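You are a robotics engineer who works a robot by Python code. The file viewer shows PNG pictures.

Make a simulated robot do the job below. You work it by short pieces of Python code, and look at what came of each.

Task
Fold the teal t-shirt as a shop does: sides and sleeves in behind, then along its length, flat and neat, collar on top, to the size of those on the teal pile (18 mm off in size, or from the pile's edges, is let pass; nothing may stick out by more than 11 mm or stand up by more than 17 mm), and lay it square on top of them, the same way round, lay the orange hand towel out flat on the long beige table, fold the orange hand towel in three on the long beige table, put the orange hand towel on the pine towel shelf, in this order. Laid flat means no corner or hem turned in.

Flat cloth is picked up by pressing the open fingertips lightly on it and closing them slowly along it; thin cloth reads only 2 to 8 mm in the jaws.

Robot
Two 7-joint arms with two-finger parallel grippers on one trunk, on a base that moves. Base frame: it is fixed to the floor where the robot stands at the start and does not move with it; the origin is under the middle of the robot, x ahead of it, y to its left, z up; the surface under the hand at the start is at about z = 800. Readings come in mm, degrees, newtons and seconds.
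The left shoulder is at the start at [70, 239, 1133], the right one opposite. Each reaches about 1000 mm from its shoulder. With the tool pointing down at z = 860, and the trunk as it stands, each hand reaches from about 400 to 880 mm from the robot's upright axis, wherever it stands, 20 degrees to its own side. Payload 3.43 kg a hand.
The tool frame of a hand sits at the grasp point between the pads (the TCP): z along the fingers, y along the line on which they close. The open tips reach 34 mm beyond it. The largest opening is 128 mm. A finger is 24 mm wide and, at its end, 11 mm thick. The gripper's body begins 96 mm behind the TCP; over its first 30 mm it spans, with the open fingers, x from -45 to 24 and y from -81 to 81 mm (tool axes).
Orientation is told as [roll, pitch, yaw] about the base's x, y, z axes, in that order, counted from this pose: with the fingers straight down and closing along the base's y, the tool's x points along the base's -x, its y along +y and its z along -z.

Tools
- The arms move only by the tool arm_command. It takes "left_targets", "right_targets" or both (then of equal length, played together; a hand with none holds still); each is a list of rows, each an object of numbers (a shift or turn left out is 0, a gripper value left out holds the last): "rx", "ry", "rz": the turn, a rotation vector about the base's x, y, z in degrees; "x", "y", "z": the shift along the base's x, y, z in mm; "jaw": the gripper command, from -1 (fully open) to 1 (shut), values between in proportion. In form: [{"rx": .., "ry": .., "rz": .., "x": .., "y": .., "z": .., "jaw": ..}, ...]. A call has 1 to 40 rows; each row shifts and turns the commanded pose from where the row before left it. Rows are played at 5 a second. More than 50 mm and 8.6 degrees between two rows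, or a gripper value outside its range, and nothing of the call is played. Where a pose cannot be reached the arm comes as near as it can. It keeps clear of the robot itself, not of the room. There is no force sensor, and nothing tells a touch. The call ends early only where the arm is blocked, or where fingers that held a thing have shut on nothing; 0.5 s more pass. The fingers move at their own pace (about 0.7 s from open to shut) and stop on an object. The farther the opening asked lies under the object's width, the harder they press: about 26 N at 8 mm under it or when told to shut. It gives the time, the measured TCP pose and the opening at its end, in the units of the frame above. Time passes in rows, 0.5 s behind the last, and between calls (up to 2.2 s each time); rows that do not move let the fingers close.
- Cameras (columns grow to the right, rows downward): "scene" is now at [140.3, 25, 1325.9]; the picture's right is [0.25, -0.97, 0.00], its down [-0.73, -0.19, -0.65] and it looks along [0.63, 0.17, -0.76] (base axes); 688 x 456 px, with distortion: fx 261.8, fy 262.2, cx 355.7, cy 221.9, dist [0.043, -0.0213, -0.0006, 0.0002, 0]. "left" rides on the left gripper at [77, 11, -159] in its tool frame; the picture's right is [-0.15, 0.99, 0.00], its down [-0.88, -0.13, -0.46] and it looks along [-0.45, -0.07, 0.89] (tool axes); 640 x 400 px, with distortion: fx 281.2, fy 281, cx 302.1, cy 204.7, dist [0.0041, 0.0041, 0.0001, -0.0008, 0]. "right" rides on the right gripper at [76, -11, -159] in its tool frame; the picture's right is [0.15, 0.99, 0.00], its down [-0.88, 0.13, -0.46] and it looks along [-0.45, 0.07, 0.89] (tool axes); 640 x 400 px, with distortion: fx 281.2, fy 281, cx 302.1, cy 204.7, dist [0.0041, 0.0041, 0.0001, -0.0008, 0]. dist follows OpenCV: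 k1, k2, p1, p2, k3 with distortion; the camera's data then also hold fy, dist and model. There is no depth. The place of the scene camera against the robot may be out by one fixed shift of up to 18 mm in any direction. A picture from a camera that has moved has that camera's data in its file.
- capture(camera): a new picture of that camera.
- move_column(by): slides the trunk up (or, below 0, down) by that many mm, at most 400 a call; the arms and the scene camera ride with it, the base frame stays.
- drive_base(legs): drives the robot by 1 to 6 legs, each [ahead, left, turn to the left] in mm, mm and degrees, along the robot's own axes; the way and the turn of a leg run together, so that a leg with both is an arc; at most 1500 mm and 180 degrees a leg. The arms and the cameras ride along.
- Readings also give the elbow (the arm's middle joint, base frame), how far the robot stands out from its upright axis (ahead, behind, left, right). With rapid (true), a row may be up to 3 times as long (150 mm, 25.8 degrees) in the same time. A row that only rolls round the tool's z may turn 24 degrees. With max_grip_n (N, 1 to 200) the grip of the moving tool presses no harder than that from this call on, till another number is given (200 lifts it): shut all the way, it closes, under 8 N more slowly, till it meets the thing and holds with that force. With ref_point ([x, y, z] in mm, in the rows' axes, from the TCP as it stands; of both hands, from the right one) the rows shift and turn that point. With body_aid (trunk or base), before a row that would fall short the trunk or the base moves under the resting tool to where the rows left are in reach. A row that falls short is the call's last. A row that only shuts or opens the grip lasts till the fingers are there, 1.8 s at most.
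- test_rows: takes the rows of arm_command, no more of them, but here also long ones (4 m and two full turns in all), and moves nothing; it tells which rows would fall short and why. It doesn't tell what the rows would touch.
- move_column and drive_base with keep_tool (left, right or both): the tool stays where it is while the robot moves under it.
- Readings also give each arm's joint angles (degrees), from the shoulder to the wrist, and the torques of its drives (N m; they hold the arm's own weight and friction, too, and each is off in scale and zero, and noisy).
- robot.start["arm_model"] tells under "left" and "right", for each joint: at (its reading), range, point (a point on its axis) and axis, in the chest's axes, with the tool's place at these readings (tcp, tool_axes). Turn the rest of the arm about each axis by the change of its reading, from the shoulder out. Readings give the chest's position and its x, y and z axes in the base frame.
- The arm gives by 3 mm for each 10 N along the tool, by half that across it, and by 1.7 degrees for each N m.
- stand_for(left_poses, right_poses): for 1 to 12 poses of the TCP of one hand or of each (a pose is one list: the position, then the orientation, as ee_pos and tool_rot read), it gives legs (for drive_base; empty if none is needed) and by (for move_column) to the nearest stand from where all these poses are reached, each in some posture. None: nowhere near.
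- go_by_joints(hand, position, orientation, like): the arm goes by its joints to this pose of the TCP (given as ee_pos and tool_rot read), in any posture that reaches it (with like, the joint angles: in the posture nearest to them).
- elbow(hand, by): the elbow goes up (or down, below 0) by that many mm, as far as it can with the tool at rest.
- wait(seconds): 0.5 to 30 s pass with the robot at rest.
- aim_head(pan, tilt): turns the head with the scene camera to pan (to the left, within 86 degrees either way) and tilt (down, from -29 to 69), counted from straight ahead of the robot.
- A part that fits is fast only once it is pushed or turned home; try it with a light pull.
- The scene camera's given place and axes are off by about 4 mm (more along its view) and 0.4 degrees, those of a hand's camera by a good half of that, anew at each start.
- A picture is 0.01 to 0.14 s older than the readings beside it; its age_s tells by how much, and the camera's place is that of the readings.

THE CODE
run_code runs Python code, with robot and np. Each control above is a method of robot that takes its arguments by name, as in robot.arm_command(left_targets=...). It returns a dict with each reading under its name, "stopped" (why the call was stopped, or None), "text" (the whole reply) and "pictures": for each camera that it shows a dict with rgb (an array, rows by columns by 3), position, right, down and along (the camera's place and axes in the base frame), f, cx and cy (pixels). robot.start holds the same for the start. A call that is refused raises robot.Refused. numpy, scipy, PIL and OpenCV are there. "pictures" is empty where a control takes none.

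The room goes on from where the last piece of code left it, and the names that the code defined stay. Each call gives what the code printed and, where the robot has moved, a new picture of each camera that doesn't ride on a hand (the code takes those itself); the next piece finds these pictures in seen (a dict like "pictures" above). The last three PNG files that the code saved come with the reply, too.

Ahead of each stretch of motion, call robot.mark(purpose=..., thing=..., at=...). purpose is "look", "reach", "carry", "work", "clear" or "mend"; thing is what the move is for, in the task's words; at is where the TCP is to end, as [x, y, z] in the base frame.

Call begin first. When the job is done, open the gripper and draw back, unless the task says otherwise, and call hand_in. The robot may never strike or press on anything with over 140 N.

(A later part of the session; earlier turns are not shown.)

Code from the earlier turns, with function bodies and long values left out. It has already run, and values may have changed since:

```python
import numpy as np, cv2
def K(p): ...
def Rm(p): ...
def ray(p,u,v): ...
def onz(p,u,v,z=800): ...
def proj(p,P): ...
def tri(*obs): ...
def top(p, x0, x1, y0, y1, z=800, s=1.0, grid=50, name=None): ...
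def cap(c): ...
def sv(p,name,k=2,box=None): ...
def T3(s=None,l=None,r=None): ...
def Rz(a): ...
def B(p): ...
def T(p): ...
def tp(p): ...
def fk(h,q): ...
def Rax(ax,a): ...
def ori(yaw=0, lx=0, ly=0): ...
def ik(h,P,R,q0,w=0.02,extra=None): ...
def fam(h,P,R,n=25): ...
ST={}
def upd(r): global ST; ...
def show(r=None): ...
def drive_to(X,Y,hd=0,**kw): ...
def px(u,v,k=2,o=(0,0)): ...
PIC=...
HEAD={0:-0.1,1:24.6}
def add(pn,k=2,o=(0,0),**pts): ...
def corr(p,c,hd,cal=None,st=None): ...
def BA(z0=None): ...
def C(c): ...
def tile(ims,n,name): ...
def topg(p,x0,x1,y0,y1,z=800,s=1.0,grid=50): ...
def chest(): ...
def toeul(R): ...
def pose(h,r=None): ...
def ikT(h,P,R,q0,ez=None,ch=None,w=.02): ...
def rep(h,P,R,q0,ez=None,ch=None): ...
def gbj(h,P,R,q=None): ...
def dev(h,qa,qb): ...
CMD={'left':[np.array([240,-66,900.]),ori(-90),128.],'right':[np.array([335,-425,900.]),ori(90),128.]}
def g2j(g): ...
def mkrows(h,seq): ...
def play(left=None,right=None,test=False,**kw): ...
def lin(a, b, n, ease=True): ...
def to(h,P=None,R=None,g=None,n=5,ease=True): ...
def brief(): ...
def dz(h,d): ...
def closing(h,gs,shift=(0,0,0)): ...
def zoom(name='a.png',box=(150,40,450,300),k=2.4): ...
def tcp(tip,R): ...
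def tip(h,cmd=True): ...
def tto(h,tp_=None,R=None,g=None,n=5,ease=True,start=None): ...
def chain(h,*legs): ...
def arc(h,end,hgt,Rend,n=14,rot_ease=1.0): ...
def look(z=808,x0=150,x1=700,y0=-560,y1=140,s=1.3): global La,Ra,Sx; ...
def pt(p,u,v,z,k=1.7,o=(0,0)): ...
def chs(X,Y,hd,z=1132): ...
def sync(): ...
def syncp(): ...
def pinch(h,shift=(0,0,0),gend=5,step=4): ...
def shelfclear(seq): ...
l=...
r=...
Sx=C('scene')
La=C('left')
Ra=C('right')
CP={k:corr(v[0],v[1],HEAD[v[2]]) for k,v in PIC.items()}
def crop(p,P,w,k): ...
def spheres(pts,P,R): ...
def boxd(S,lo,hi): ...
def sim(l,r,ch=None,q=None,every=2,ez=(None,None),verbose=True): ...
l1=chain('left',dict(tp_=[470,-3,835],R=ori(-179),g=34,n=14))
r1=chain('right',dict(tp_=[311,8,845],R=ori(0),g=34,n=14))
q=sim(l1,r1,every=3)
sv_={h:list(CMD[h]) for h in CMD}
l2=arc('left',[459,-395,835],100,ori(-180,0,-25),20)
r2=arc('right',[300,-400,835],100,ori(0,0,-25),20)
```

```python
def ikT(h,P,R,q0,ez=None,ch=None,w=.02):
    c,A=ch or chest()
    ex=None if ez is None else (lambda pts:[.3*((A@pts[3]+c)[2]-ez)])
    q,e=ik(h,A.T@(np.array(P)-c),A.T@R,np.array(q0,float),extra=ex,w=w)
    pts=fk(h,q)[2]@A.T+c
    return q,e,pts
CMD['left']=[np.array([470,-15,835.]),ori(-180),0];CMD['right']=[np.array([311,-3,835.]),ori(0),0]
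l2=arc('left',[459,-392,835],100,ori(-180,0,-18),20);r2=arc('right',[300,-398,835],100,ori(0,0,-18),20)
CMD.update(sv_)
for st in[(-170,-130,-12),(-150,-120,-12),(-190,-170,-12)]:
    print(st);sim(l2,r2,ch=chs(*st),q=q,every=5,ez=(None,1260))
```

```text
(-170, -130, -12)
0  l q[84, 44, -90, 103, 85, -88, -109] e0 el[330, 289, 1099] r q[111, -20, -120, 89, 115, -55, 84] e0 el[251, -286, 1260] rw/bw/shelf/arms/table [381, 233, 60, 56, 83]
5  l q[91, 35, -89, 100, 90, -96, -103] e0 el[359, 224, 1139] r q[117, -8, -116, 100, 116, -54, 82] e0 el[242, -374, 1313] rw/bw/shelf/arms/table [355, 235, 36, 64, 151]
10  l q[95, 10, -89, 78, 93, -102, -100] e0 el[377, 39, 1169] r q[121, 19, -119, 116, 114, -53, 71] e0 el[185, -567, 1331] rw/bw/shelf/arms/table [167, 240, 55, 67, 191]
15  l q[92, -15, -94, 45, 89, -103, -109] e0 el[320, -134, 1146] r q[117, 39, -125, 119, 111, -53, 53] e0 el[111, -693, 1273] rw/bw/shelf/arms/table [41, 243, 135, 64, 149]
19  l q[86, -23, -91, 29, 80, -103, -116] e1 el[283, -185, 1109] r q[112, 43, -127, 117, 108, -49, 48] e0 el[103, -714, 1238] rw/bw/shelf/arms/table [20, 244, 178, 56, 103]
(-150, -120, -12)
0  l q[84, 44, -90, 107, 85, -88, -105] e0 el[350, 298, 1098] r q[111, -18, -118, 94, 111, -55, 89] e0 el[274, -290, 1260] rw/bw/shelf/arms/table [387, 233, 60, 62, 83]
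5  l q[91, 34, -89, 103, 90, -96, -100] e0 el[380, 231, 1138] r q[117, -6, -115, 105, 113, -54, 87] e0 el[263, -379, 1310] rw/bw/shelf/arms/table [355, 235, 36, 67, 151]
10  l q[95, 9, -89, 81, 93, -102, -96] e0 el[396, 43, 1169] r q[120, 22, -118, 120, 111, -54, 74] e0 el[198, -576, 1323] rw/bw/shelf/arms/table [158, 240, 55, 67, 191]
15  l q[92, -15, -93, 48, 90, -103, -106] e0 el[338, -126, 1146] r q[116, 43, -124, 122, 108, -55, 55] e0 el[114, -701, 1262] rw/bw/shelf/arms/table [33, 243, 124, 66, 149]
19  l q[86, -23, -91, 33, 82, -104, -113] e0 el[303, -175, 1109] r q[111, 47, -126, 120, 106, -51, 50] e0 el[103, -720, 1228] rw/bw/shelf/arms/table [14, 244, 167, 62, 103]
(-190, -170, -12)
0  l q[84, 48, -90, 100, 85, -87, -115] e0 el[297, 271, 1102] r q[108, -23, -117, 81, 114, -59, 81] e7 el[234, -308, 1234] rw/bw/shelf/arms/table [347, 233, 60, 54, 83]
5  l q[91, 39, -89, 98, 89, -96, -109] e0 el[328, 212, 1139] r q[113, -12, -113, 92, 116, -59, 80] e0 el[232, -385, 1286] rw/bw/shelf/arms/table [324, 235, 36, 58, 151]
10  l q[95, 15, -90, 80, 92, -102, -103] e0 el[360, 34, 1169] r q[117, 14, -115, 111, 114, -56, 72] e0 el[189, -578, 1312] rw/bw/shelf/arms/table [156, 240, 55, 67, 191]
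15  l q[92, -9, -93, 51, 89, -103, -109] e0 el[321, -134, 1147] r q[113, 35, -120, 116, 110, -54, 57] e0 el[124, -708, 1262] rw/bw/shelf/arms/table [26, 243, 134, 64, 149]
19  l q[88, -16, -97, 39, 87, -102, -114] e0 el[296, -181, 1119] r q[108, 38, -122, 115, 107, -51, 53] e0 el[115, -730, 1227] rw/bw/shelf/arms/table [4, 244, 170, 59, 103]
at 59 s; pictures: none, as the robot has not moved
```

```python
print('skirting foot',[pt(CP['R2'],*uv,0,2) for uv in((349,68),(351,150))],[pt(CP['R0'],*uv,0,2) for uv in((272,0),(343,150))])
print('skirting top z70',[pt(CP['R2'],*uv,70,2) for uv in((322,10),(333,150))])
for k,uvs in(('S0',[(1262,5),(1090,285)]),('S2',[(1020,5),(922,300)])):
    print(k,[ (CP[k]['position'].round(),ray(CP[k],*px(*uv)).round(3)) for uv in uvs])
for st,ez in[((-195,-140,-15),1310),((-170,-120,-17),1310)]:
    print(st);sim(l2,r2,ch=chs(*st),q=q,every=5,ez=(None,ez))
```

```text
skirting foot [array([  10.6, -793.9,    0. ]), array([ 196.4, -799.8,    0. ])] [array([-212. , -806.5,    0. ]), array([ 120.1, -801.2,    0. ])]
skirting top z70 [array([ -93. , -819.4,   70. ]), array([ 196.5, -816.2,   70. ])]
S0 [(array([ 126.,  -43., 1325.]), array([ 0.659, -0.74 , -0.137])), (array([ 126.,  -43., 1325.]), array([ 0.596, -0.664, -0.452]))]
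S2 [(array([-101., -166., 1336.]), array([ 0.813, -0.58 , -0.05 ])), (array([-101., -166., 1336.]), array([ 0.744, -0.515, -0.426]))]
(-195, -140, -15)
0  l q[84, 48, -90, 101, 85, -87, -112] e0 el[312, 280, 1102] r q[111, -23, -120, 84, 118, -54, 78] e12 el[215, -299, 1256] rw/bw/shelf/arms/table [370, 233, 60, 65, 83]
5  l q[91, 39, -89, 98, 90, -96, -107] e0 el[341, 218, 1139] r q[116, -13, -116, 92, 120, -55, 75] e0 el[208, -369, 1303] rw/bw/shelf/arms/table [349, 235, 36, 62, 151]
10  l q[95, 15, -90, 78, 92, -102, -102] e0 el[365, 35, 1168] r q[119, 13, -119, 109, 118, -54, 65] e0 el[159, -557, 1327] rw/bw/shelf/arms/table [177, 240, 55, 67, 191]
15  l q[92, -10, -94, 46, 89, -103, -111] e0 el[314, -137, 1146] r q[115, 32, -124, 112, 115, -53, 49] e0 el[98, -681, 1275] rw/bw/shelf/arms/table [53, 243, 139, 63, 149]
19  l q[88, -18, -97, 30, 86, -101, -117] e0 el[279, -190, 1116] r q[110, 36, -125, 110, 113, -50, 45] e0 el[91, -702, 1239] rw/bw/shelf/arms/table [32, 244, 181, 54, 103]
(-170, -120, -17)
0  l q[84, 50, -90, 107, 85, -87, -106] e0 el[344, 295, 1101] r q[113, -23, -120, 89, 117, -52, 80] e9 el[230, -292, 1267] rw/bw/shelf/arms/table [386, 233, 60, 68, 83]
5  l q[91, 41, -89, 103, 90, -96, -101] e0 el[375, 229, 1138] r q[118, -12, -116, 97, 119, -53, 77] e0 el[220, -367, 1314] rw/bw/shelf/arms/table [363, 235, 36, 66, 151]
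10  l q[95, 16, -89, 83, 93, -103, -96] e0 el[396, 43, 1168] r q[120, 14, -119, 113, 117, -53, 65] e0 el[163, -556, 1332] rw/bw/shelf/arms/table [178, 240, 55, 67, 191]
15  l q[92, -8, -93, 51, 90, -103, -105] e0 el[345, -124, 1146] r q[116, 34, -124, 114, 114, -53, 48] e0 el[95, -678, 1276] rw/bw/shelf/arms/table [56, 243, 121, 67, 149]
19  l q[88, -15, -96, 38, 88, -102, -110] e0 el[314, -171, 1118] r q[111, 37, -126, 113, 112, -50, 44] e0 el[88, -698, 1241] rw/bw/shelf/arms/table [36, 244, 158, 63, 103]
at 59 s; pictures: none, as the robot has not moved
```

```python
robot.mark(purpose="reach",thing="teal t-shirt",at=B([470,-3,840]).tolist())
drive_to(-170,-125,-12);sync();show()
l1=chain('left',dict(tp_=[470,-3,826],R=ori(-179.9),g=34,n=15))
r1=chain('right',dict(tp_=[311,11,826],R=ori(0),g=34,n=15))
r1=[(P+[0,0,25*np.sin(np.pi*(i+1)/15)],R,g) for i,(P,R,g) in enumerate(r1)]
q=sim(l1,r1,every=2);play(l1,r1,test=True)
```

```text
t 60.8 stopped None
left T [334.9 -60.  884.6] rot [0.1, 0.1, -65.7] gap 26.4 q [85.9, 42.0, -86.7, 126.7, 87.5, -92.3, 6.5] elb [ 337.  279. 1111.] tq [21.43, 0.68, 7.27, 0.06, -0.06, -0.07, -0.11]
right T [ 415.  -424.5  884.6] rot [-0.1, 0.2, 114.4] gap 21.8 q [102.9, 31.7, -111.2, 96.3, 99.3, -74.7, -40.8] elb [ 173. -648. 1207.] tq [25.4, -1.09, 8.39, -2.45, -0.12, -0.13, -0.08]
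base T [-168.9 -123.8] -12.099999999999998 chest [-164.5 -127.5 1132.9]
0  l q[86, 42, -87, 126, 87, -92, 2] e0 el[337, 279, 1110] r q[103, 30, -111, 97, 100, -75, -36] e0 el[181, -642, 1209] rw/bw/shelf/arms/table [92, 312, 157, 254, 123]
2  l q[86, 43, -87, 124, 87, -92, -11] e0 el[334, 285, 1109] r q[104, 26, -111, 99, 100, -74, -20] e0 el[197, -618, 1219] rw/bw/shelf/arms/table [116, 323, 153, 201, 120]
4  l q[86, 44, -87, 121, 87, -91, -28] e0 el[331, 292, 1109] r q[105, 20, -111, 101, 101, -73, 1] e0 el[219, -577, 1230] rw/bw/shelf/arms/table [157, 339, 134, 136, 116]
6  l q[86, 45, -88, 117, 87, -90, -47] e0 el[328, 297, 1109] r q[106, 12, -110, 102, 103, -71, 24] e0 el[242, -521, 1239] rw/bw/shelf/arms/table [213, 333, 113, 74, 112]
8  l q[85, 46, -88, 113, 86, -90, -67] e0 el[326, 301, 1109] r q[107, 3, -110, 100, 104, -69, 46] e0 el[259, -455, 1243] rw/bw/shelf/arms/table [279, 296, 92, 40, 108]
10  l q[85, 46, -89, 109, 86, -89, -85] e0 el[325, 302, 1109] r q[107, -6, -110, 96, 105, -67, 64] e0 el[267, -389, 1242] rw/bw/shelf/arms/table [345, 266, 73, 35, 104]
12  l q[85, 46, -89, 106, 86, -89, -100] e0 el[325, 302, 1108] r q[106, -14, -111, 91, 107, -66, 78] e0 el[266, -333, 1236] rw/bw/shelf/arms/table [370, 245, 59, 49, 101]
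14  l q[85, 46, -89, 104, 86, -88, -110] e0 el[325, 302, 1108] r q[106, -19, -111, 87, 108, -65, 87] e0 el[263, -297, 1227] rw/bw/shelf/arms/table [381, 233, 50, 54, 99]
every row is in reach
at 61 s; pictures: scene
```

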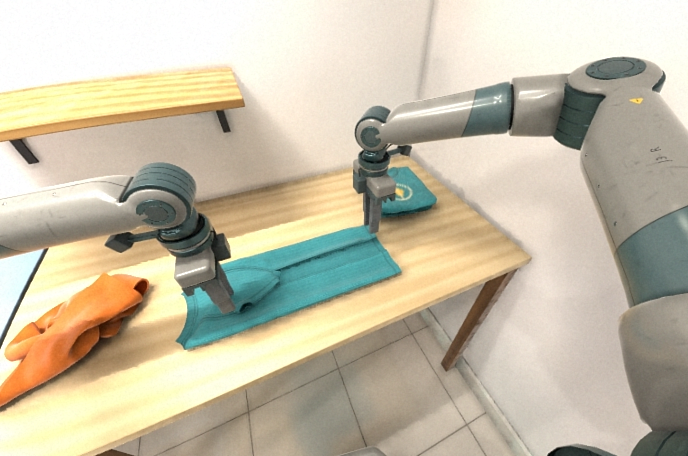

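```python
l1=chain('left',dict(tp_=[470,-3,826],R=ori(-179.9),g=34,n=13),dict(n=2))
play(l1,r1);brief()
La=C('left');Ra=C('right')
tile([topg(La,250,540,-140,120,z=806,s=2.6,grid=20),topg(Ra,250,540,-140,120,z=806,s=2.6,grid=20)],2,'a.png');zoom('b.png')
```

```text
Traceback (most recent call last):
  File "code40", line 3, in <module>
    play(l1,r1);brief()
    ~~~~^^^^^^^
  File "code18", line 19, in play
    r=upd(robot.arm_command(**a,**kw));CMD.update(new)
          ~~~~~~~~~~~~~~~~~^^^^^^^^^^
Refused: row 6 steps farther than a row can; nothing moved
at 61 s; pictures: scene
```

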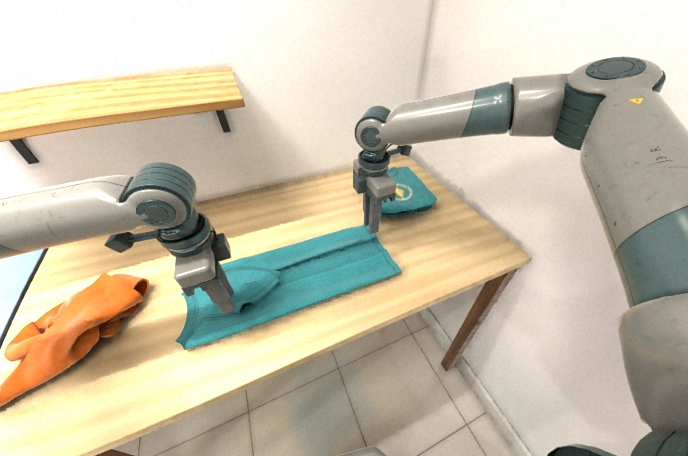

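```python
l1=chain('left',dict(tp_=[470,-3,826],R=ori(-179.9),g=34,n=15))
play(l1,r1);brief()
La=C('left');Ra=C('right')
tile([topg(La,250,540,-140,120,z=806,s=2.6,grid=20),topg(Ra,250,540,-140,120,z=806,s=2.6,grid=20)],2,'a.png');zoom('b.png')
```

```text
left [470.7  -2.7 859.7] d [ 0.7  0.3 -0.3] rot err [-0.   0.3  0.1] gap 34.3 elb [ 324.  302. 1110.] q [  86.   46.  -89.  104.   87.  -89. -109.] tq [23.71, 0.2, 8.24, 0.02, -0.18, -0.01, -0.11]
right [311.3  11.3 860.1] d [0.3 0.3 0.1] rot err [0.1 0.1 0.2] gap 34.0 elb [ 262. -301. 1224.] q [ 105.  -18. -110.   88.  106.  -66.   87.] tq [21.39, 4.63, 7.75, -2.73, -0.09, -0.12, 0.02]
t 64.4 chest [-163.7 -125.6 1130.7]
at 64 s; pictures: scene, a.png, b.png
```

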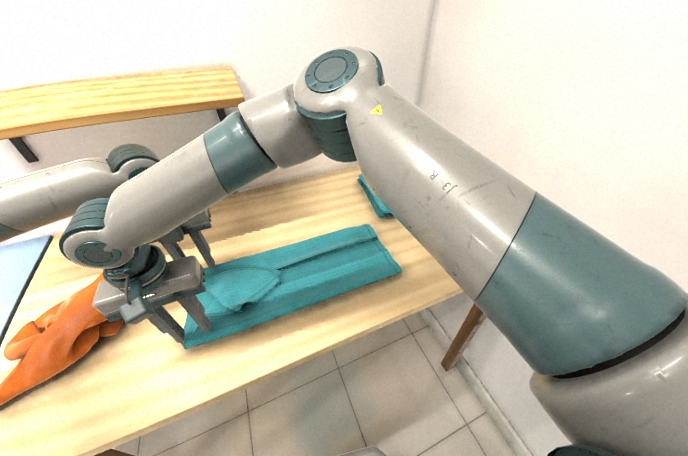

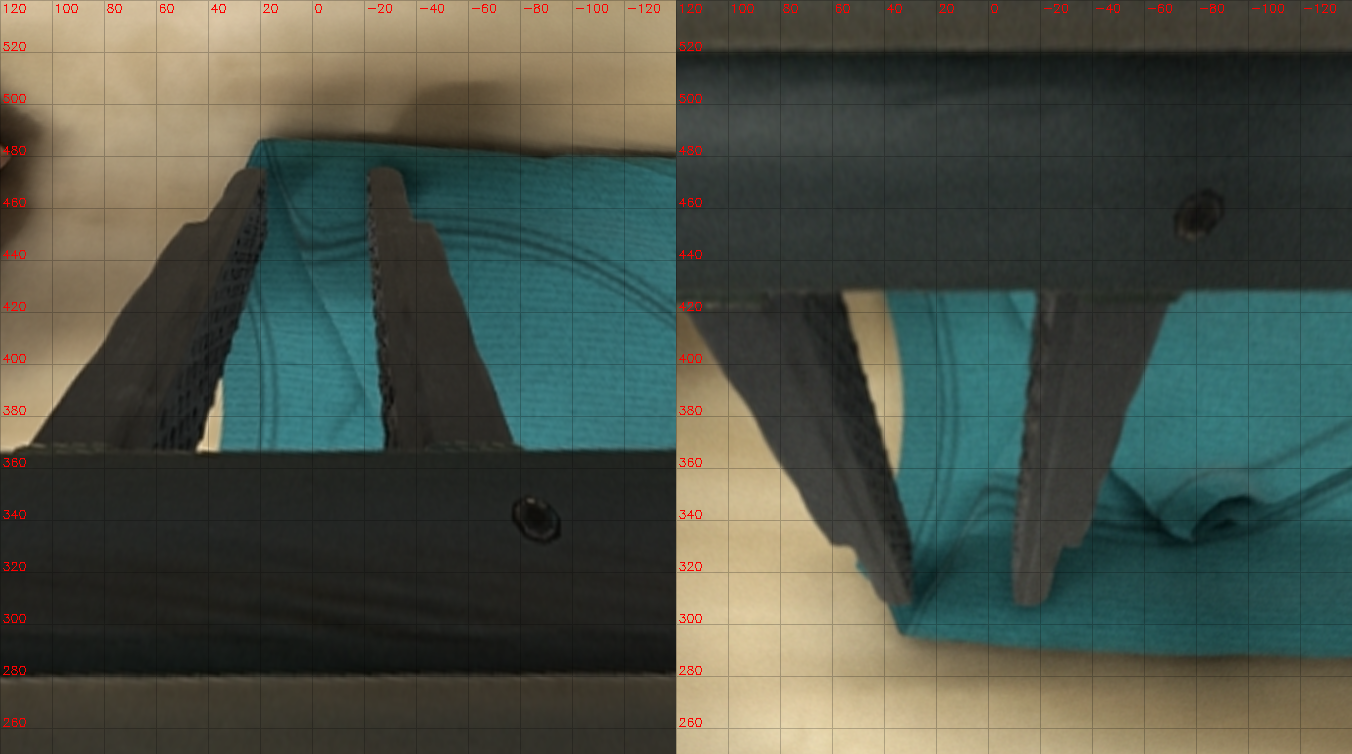

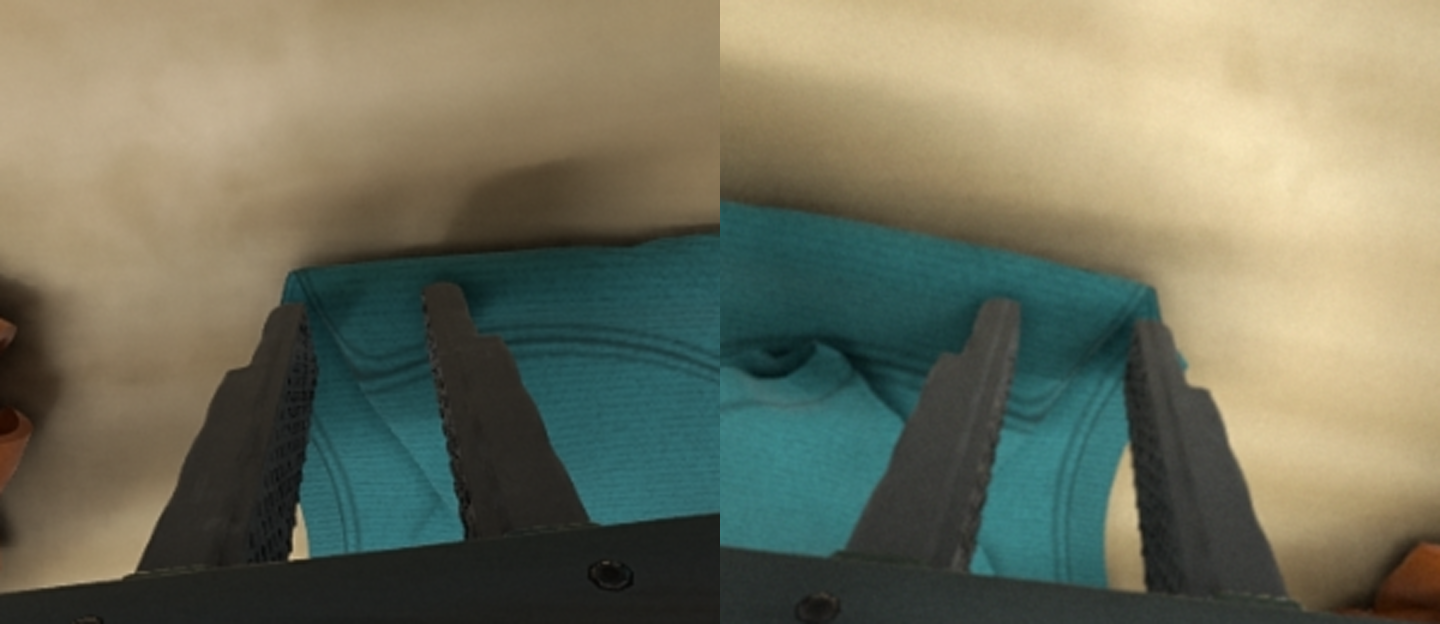

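```python
def pinch(h,shift=(0,0,0),gend=7,step=4,delay=2):
    P,R,g0=CMD[h];u=np.array(shift,float)
    gs=[float(g) for g in np.arange(g0-step,13.9,-step)]
    pos=[(g0-g)/2 for g in gs]+[(g0-gend)/2]
    pos=pos+[pos[-1]+.03*(i+1) for i in range(delay+1)]
    gg=[g0]*delay+gs+[0.,0.]
    return [(P+u*p,R,g) for p,g in zip(pos,gg)]
play(chain('left',dict(tp_=[469,-1,810],R=ori(-179.9,0,3),n=2),dict(tp_=[469,-1,802],n=2)),chain('right',dict(tp_=[312,12,810],R=ori(0,0,3),n=2),dict(tp_=[312,12,802],n=2)));brief()
play(pinch('left',(0,-1,0)),pinch('right',(0,-1,0)));brief();zoom()
```

```text
left [469.5   1.1 837.7] d [0.5 0.4 1.7] rot err [-0.1 -0.   0.1] gap 34.3 elb [ 315.  315. 1097.] q [  83.   48.  -89.  104.   85.  -84. -111.] tq [21.1, 1.24, 7.42, 0.61, -0.09, -0.05, -0.06]
right [312.1  14.7 838.5] d [0.1 0.9 2.5] rot err [-0.   0.1  0.1] gap 34.0 elb [ 265. -286. 1200.] q [ 101.  -20. -111.   85.  104.  -70.   88.] tq [19.44, 2.77, 6.16, -2.24, -0.01, -0.36, -0.07]
t 65.6 chest [-164.4 -125.4 1133.7]
left [470.2 -12.7 838.2] d [1.2 0.2 2.2] rot err [-0.2  0.1  0. ] gap 5.6 elb [ 321.  304. 1095.] q [  83.   46.  -89.  104.   85.  -84. -110.] tq [21.11, 0.95, 6.48, 0.66, 0.01, -0.13, -0.08]
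right [312.2   1.2 838.1] d [0.2 1.1 2.1] rot err [-0.2 -0.1 -0. ] gap 5.9 elb [ 267. -298. 1202.] q [ 102.  -18. -111.   87.  103.  -70.   88.] tq [19.98, 2.54, 6.57, -2.0, 0.05, 0.06, -0.03]
t 72.8 chest [-164.5 -125.8 1133.5]
at 73 s; pictures: scene, a.png
```

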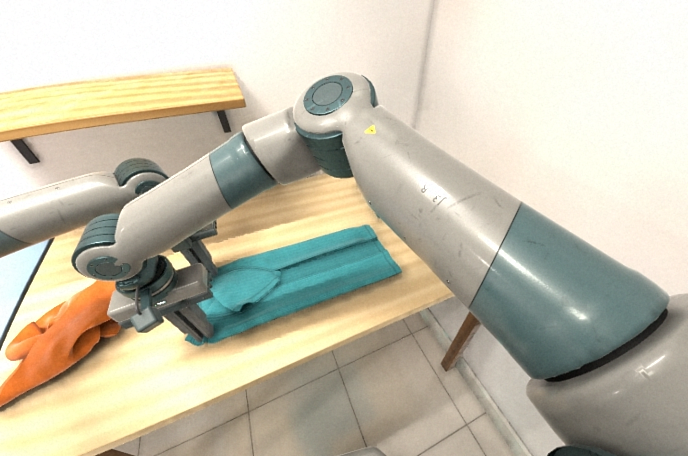

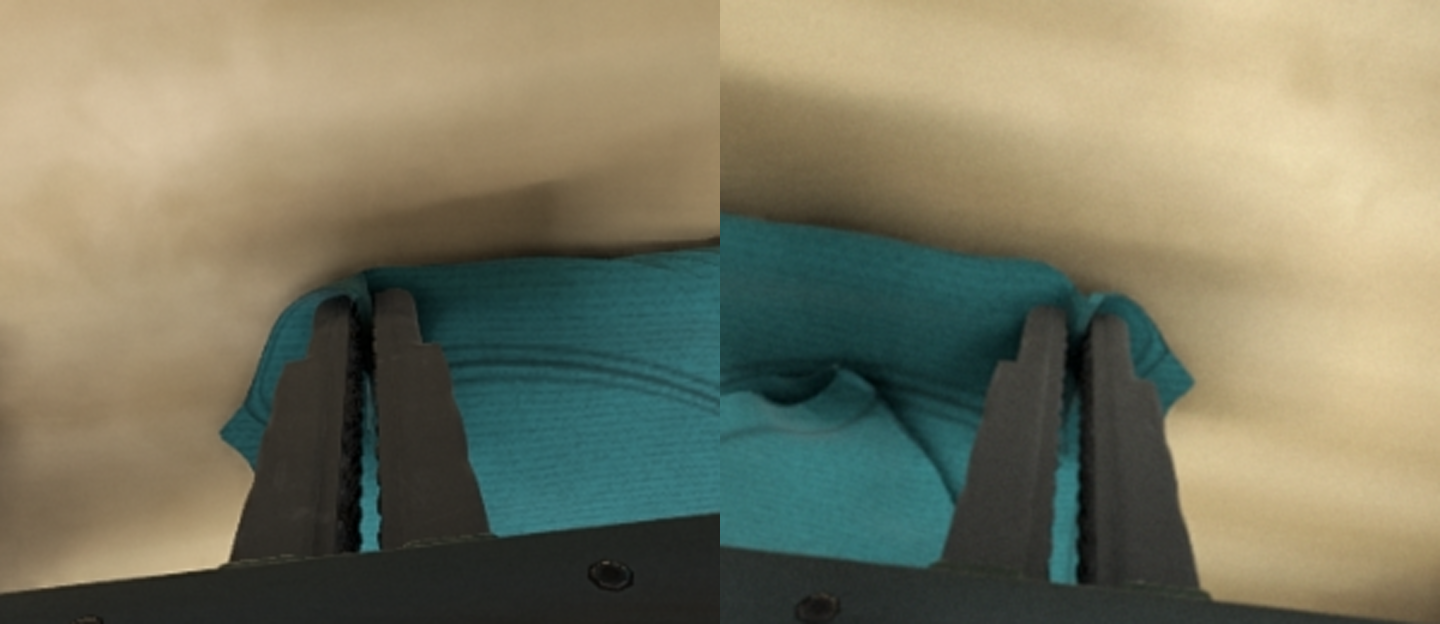

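```python
lF=arc('left',[459,-380,838],100,ori(-179.9,0,-20),22);rF=arc('right',[301,-386,838],100,ori(0,0,-20),22)
sim(lF,rF,every=4)
robot.mark(purpose="work",thing="teal t-shirt",at=B(lF[-1][0]).tolist())
play(lF[:8],rF[:8]);brief();zoom('a.png',(60,0,560,320),1.45)
Sx=C('scene');sv(Sx,'b.png',4,(100,170,440,380))
```

```text
0  l q[84, 46, -89, 104, 85, -85, -110] e0 el[325, 302, 1097] r q[102, -18, -110, 87, 103, -70, 88] e0 el[269, -303, 1203] rw/bw/shelf/arms/table [380, 234, 61, 53, 83]
4  l q[89, 40, -89, 102, 89, -92, -106] e0 el[344, 266, 1125] r q[105, -10, -107, 94, 105, -69, 88] e0 el[268, -355, 1235] rw/bw/shelf/arms/table [365, 235, 38, 60, 131]
8  l q[94, 26, -89, 94, 92, -99, -100] e0 el[375, 164, 1158] r q[109, 6, -104, 108, 105, -68, 85] e0 el[248, -476, 1264] rw/bw/shelf/arms/table [258, 237, 22, 65, 180]
12  l q[95, 6, -90, 74, 93, -103, -100] e0 el[372, 13, 1172] r q[109, 28, -105, 117, 105, -67, 73] e0 el[184, -621, 1251] rw/bw/shelf/arms/table [113, 241, 69, 66, 191]
16  l q[93, -12, -94, 48, 90, -104, -108] e0 el[328, -114, 1153] r q[104, 43, -107, 118, 104, -65, 59] e0 el[116, -706, 1208] rw/bw/shelf/arms/table [28, 243, 124, 64, 158]
20  l q[88, -23, -93, 29, 83, -104, -117] e0 el[283, -180, 1117] r q[99, 48, -108, 117, 103, -62, 52] e0 el[91, -730, 1174] rw/bw/shelf/arms/table [4, 244, 174, 55, 114]
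21  l q[86, -23, -90, 29, 78, -105, -117] e2 el[282, -180, 1108] r q[98, 48, -108, 117, 102, -61, 51] e0 el[90, -731, 1169] rw/bw/shelf/arms/table [3, 244, 177, 55, 105]
left [ 467.6 -108.2  930.7] d [ 1.  -0.1 -0.5] rot err [-0.2 -0.1  0.1] gap 2.6 elb [ 366.  197. 1147.] q [  92.   30.  -87.   98.   91.  -98. -101.] tq [26.68, -0.5, 8.47, 0.13, -0.19, -0.22, -0.02]
right [310.6 -99.7 930.4] d [ 1.3  0.1 -0.8] rot err [-0.2  0.3  0.1] gap 4.0 elb [ 255. -440. 1259.] q [ 108.    1. -104.  104.  105.  -68.   86.] tq [22.73, 3.35, 8.03, -2.91, -0.01, -0.06, -0.07]
t 75.7 chest [-163.4 -126.7 1133.2]
at 76 s; pictures: scene, a.png, b.png
```

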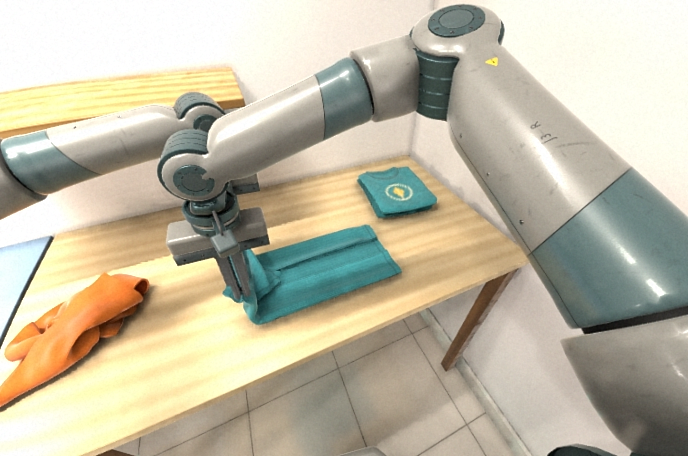

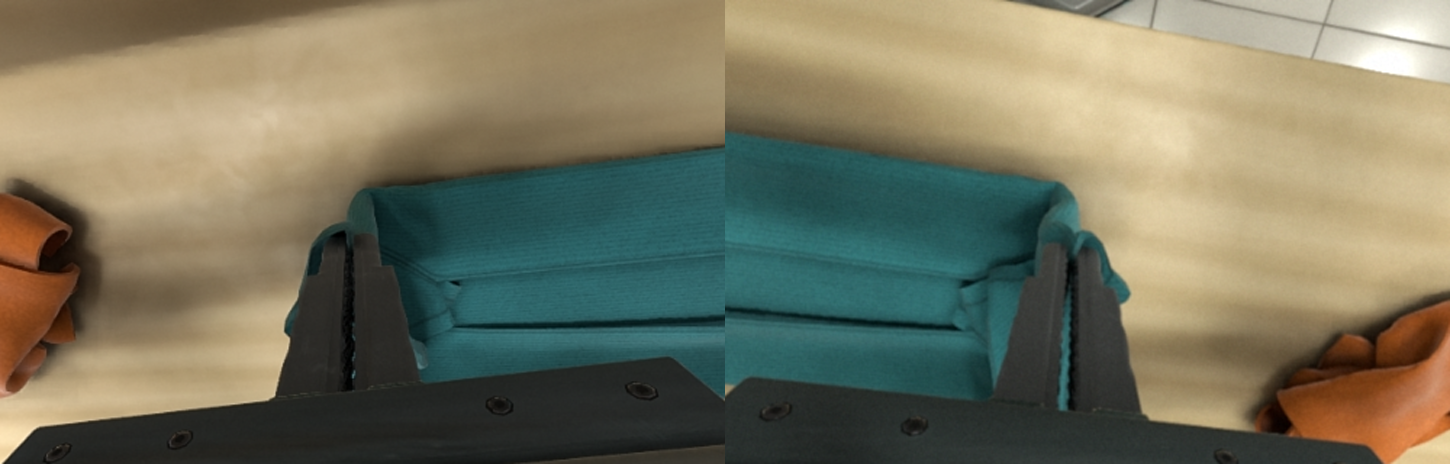

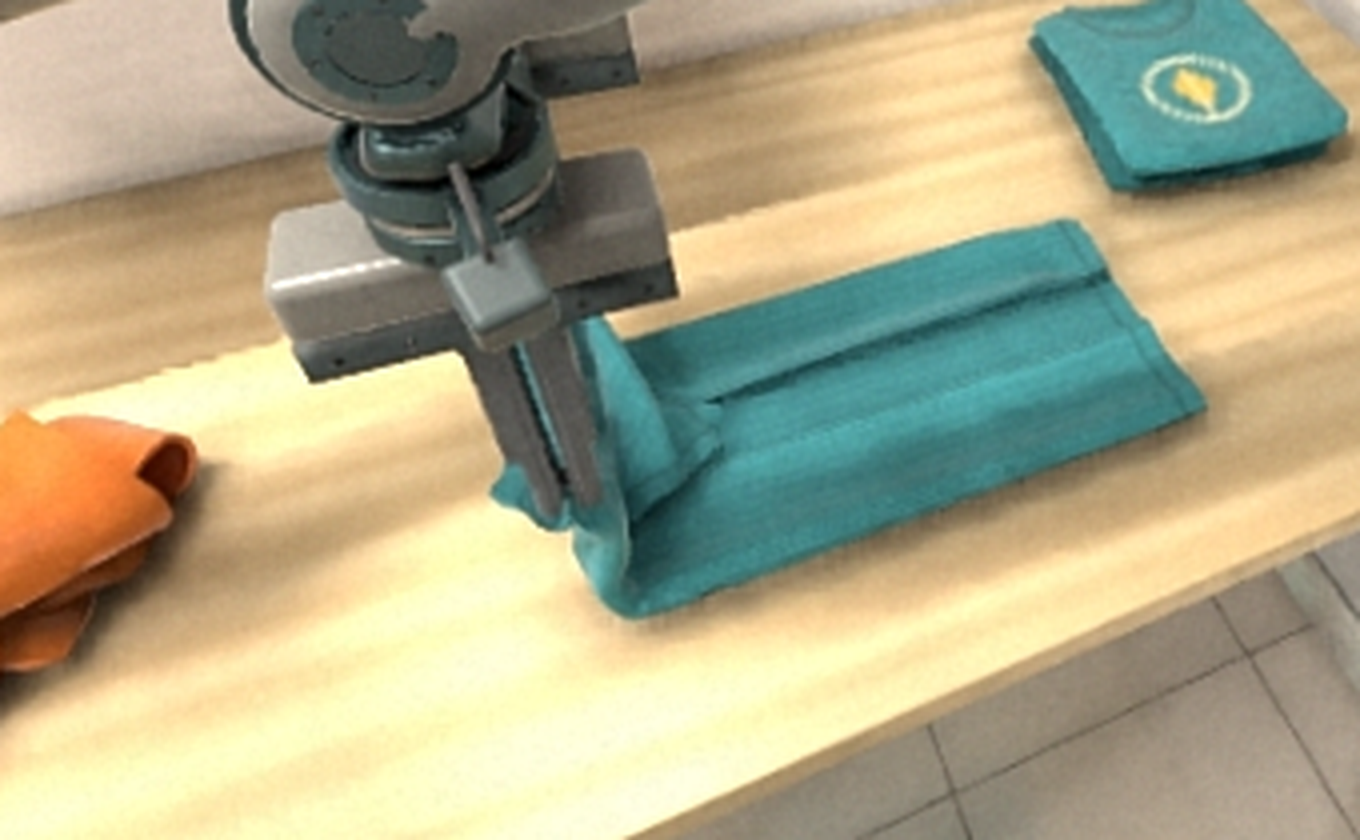

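```python
def relean(seq,yaw,a0,a1):
    o=[]
    for i,(P,R,g) in enumerate(seq):
        R2=ori(yaw,0,a0+(a1-a0)*(i+1)/len(seq));o.append((tcp(P+34*R[:,2],R2),R2,g))
    return o
l=relean(lF[8:],-179.9,-4.5,-13);r=relean(rF[8:],0,-4.5,-13)
sim(l,r,every=13)
play(l,r);brief();zoom('a.png',(60,0,560,320),1.45)
Sx=C('scene');La=C('left');Ra=C('right');sv(Sx,'b.png',5,(220,160,480,340))
tile([topg(La,250,540,-480,-160,z=812,s=2.2,grid=20),topg(Ra,250,540,-480,-160,z=812,s=2.2,grid=20)],2,'c.png')
```

```text
0  l q[93, 27, -87, 94, 92, -99, -100] e0 el[375, 167, 1153] r q[109, 6, -104, 107, 105, -69, 85] e0 el[250, -473, 1264] rw/bw/shelf/arms/table [261, 237, 21, 65, 180]
13  l q[88, -15, -93, 44, 87, -99, -109] e0 el[318, -134, 1119] r q[102, 44, -112, 118, 99, -63, 58] e0 el[113, -713, 1191] rw/bw/shelf/arms/table [21, 244, 140, 63, 109]
left [ 460.5 -387.2  870.8] d [ 1.5  0.4 -0.3] rot err [-0.2 -0.1 -0.1] gap 2.6 elb [ 319. -128. 1121.] q [  89.  -14.  -93.   45.   87.  -99. -109.] tq [29.52, -0.04, 5.48, -0.2, -0.25, -0.38, -0.04]
right [ 301.5 -393.5  870.5] d [ 0.5  0.2 -0.6] rot err [ 0.   0.2 -0.1] gap 4.0 elb [ 111. -711. 1191.] q [ 102.   44. -111.  118.   99.  -64.   58.] tq [21.74, -2.21, 7.73, -1.02, 0.29, -0.11, -0.02]
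t 80.0 chest [-164.3 -130.  1131.9]
at 80 s; pictures: scene, a.png, b.png, c.png
```

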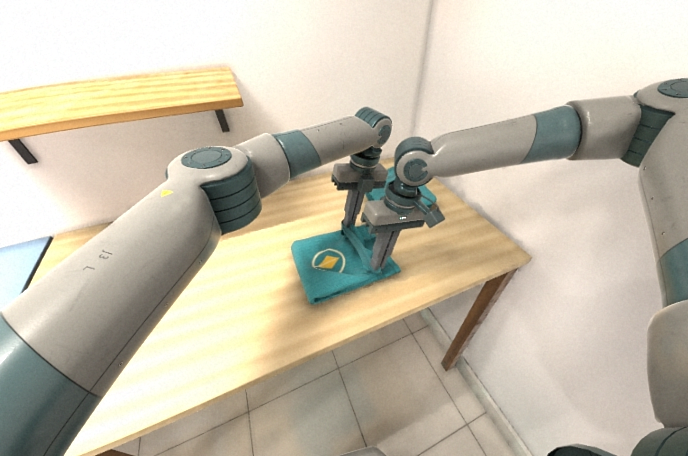

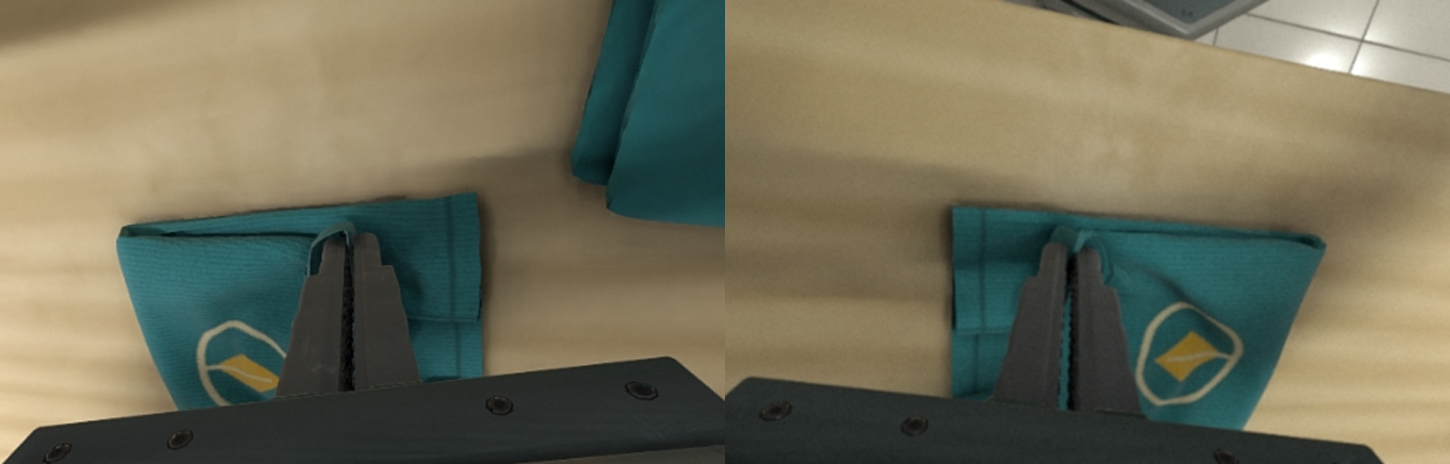

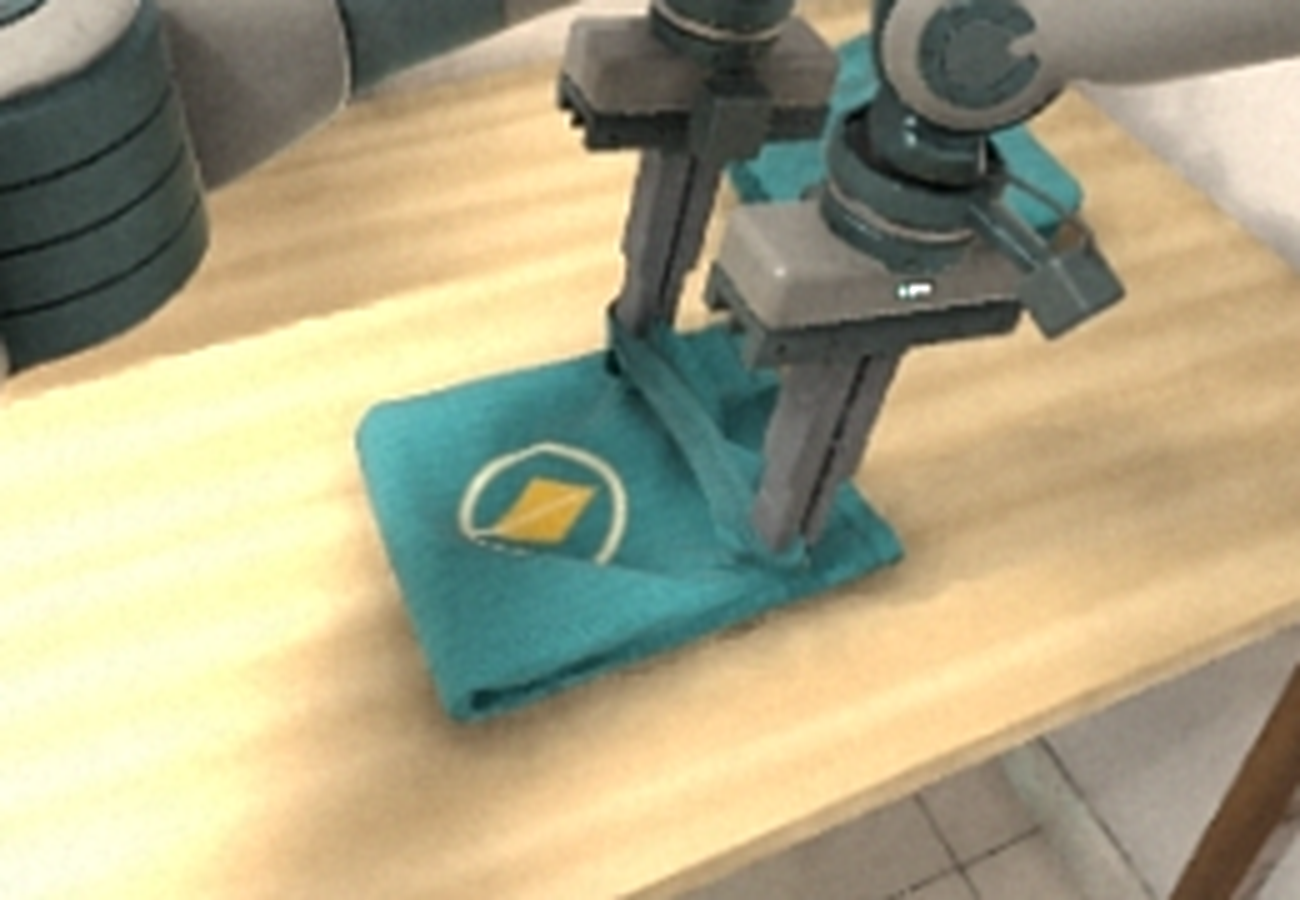

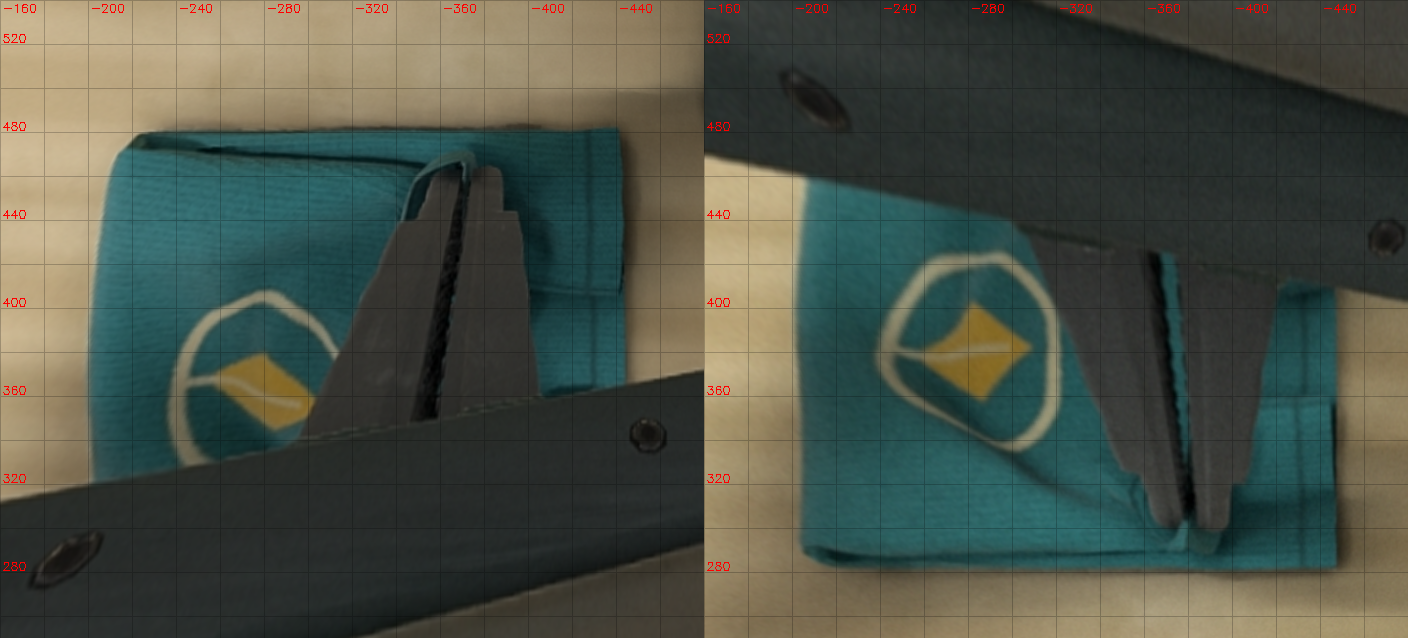

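```python
l=chain('left',dict(tp_=[461,-393,828],R=ori(-179.9,0,-12),n=3),dict(tp_=[461,-395,826],R=ori(-179.9,0,-10),g=28,n=2),dict(tp_=[461,-397,825],n=1))
r=chain('right',dict(tp_=[300,-402,828],R=ori(0,0,-12),n=3),dict(tp_=[300,-404,826],R=ori(0,0,-10),g=28,n=2),dict(tp_=[300,-406,825],n=1))
play(l,r);brief();zoom('a.png',(60,0,560,320),1.45)
Sx=C('scene');sv(Sx,'b.png',6,(260,190,450,320))
```

```text
left [ 462.2 -402.4  857.9] d [ 1.2  0.5 -0.6] rot err [-0.   0.2  0. ] gap 28.4 elb [ 313. -135. 1116.] q [  88.  -16.  -94.   42.   88.  -95. -110.] tq [28.5, -0.64, 5.31, -0.57, -0.19, -0.15, -0.11]
right [ 300.7 -411.7  857.9] d [ 0.7  0.2 -0.6] rot err [ 0.1  0.1 -0.1] gap 28.1 elb [ 108. -714. 1188.] q [ 102.   44. -112.  118.   96.  -65.   58.] tq [21.41, -1.12, 8.0, -0.45, 0.04, -0.12, -0.09]
t 81.6 chest [-164.3 -130.  1133. ]
at 82 s; pictures: scene, a.png, b.png
```

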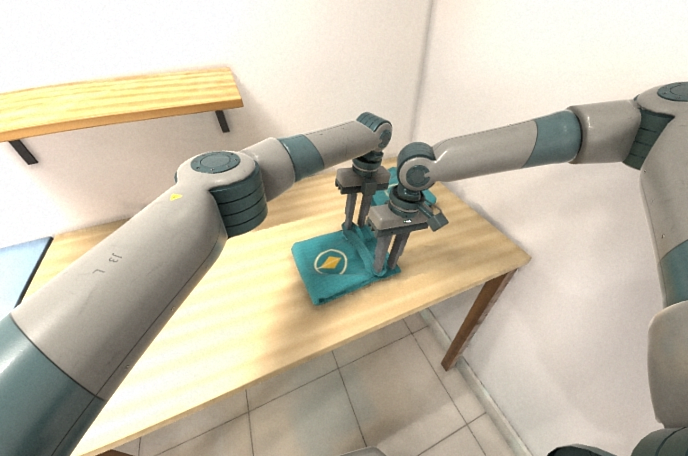

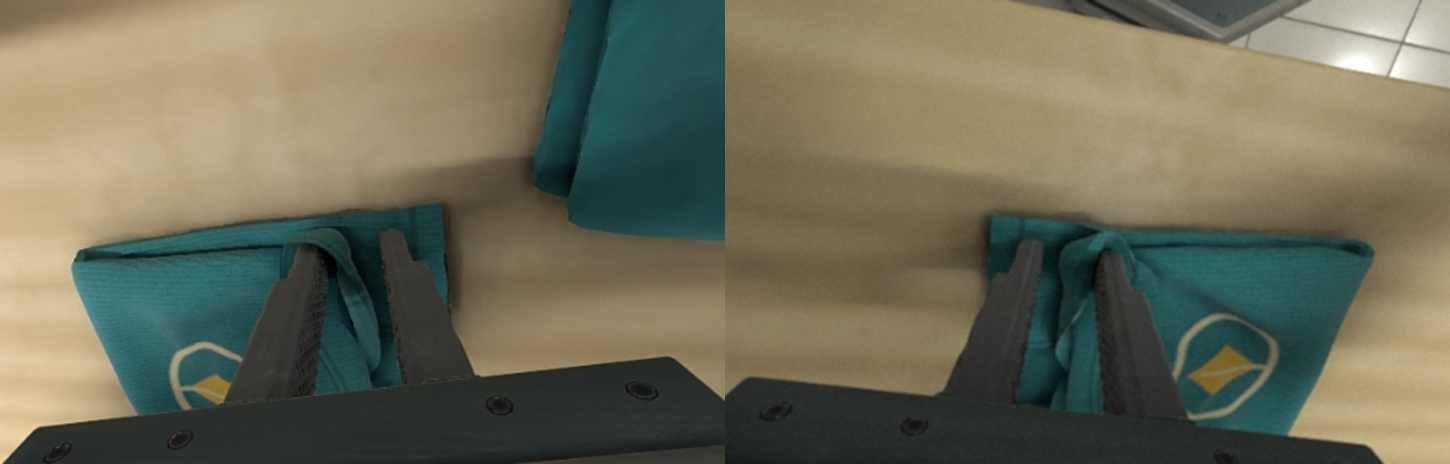

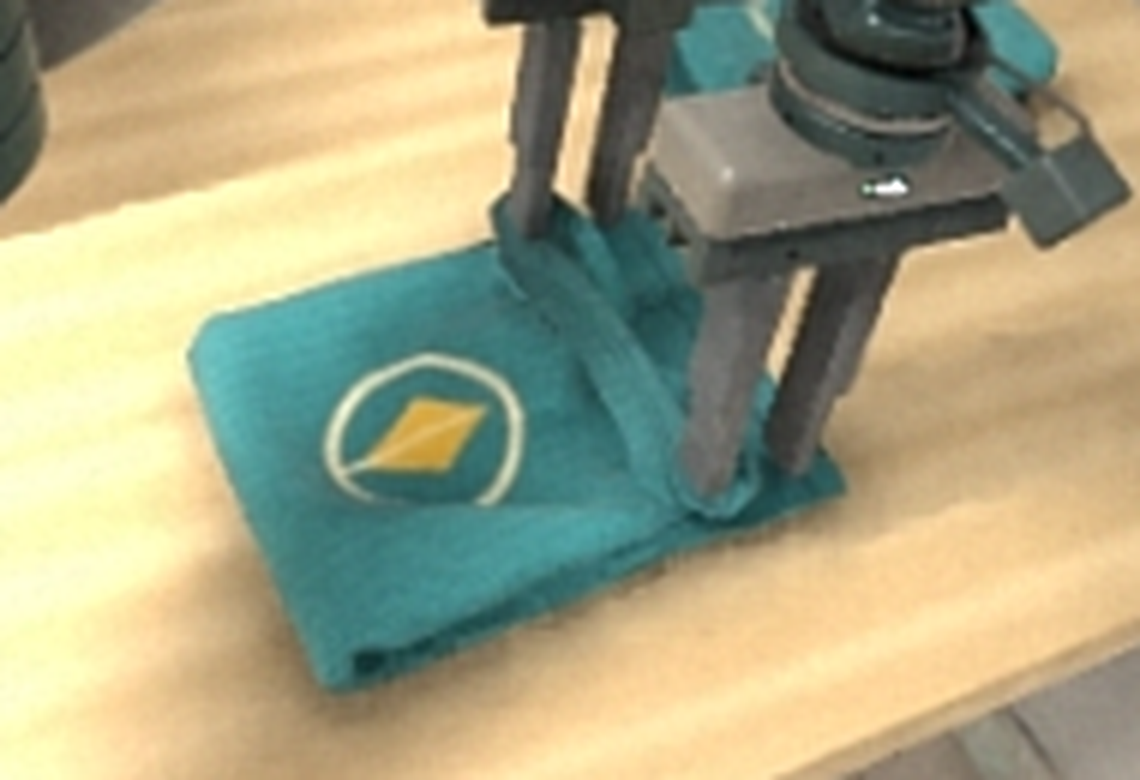

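```python
l=chain('left',dict(tp_=[460,-417,822],R=ori(-179.9,0,-5),n=3,ease=False),dict(tp_=[459,-458,819],R=ori(-179.9,0,0),n=5,ease=False),dict(tp_=[459,-462,852],n=2))
r=chain('right',dict(tp_=[302,-428,822],R=ori(0,0,-5),n=3,ease=False),dict(tp_=[304,-475,818],R=ori(0,0,0),n=5,ease=False),dict(tp_=[304,-478,852],n=2))
sim(l,r,every=9)
play(l,r);brief();zoom('a.png',(60,0,560,320),1.45)
Sx=C('scene');La=C('left');Ra=C('right');sv(Sx,'b.png',6,(260,190,450,320))
tile([topg(La,250,540,-500,-180,z=815,s=2.2,grid=20),topg(Ra,250,540,-500,-180,z=815,s=2.2,grid=20)],2,'c.png')
```

```text
0  l q[88, -15, -93, 43, 88, -94, -110] e0 el[317, -138, 1114] r q[102, 44, -113, 118, 95, -66, 59] e0 el[113, -716, 1188] rw/bw/shelf/arms/table [18, 242, 143, 66, 96]
9  l q[89, -19, -90, 36, 89, -89, -112] e0 el[300, -164, 1126] r q[107, 46, -115, 117, 95, -74, 55] e0 el[93, -726, 1213] rw/bw/shelf/arms/table [8, 244, 158, 61, 125]
left [ 461.  -461.7  885.3] d [ 2.   0.3 -0.7] rot err [-0.1  0.3  0. ] gap 27.7 elb [ 297. -160. 1125.] q [  89.  -20.  -88.   36.   87.  -90. -113.] tq [29.04, -0.1, 4.18, 0.64, -0.09, -0.09, -0.01]
right [ 304.5 -478.2  885. ] d [ 0.5 -0.2 -1. ] rot err [ 0.2  0.1 -0.2] gap 28.1 elb [  88. -723. 1214.] q [ 107.   46. -115.  117.   95.  -74.   55.] tq [21.62, -3.55, 8.07, -1.12, 0.0, -0.22, 0.02]
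t 84.4 chest [-164.3 -130.3 1132.7]
at 85 s; pictures: scene, a.png, b.png, c.png
```

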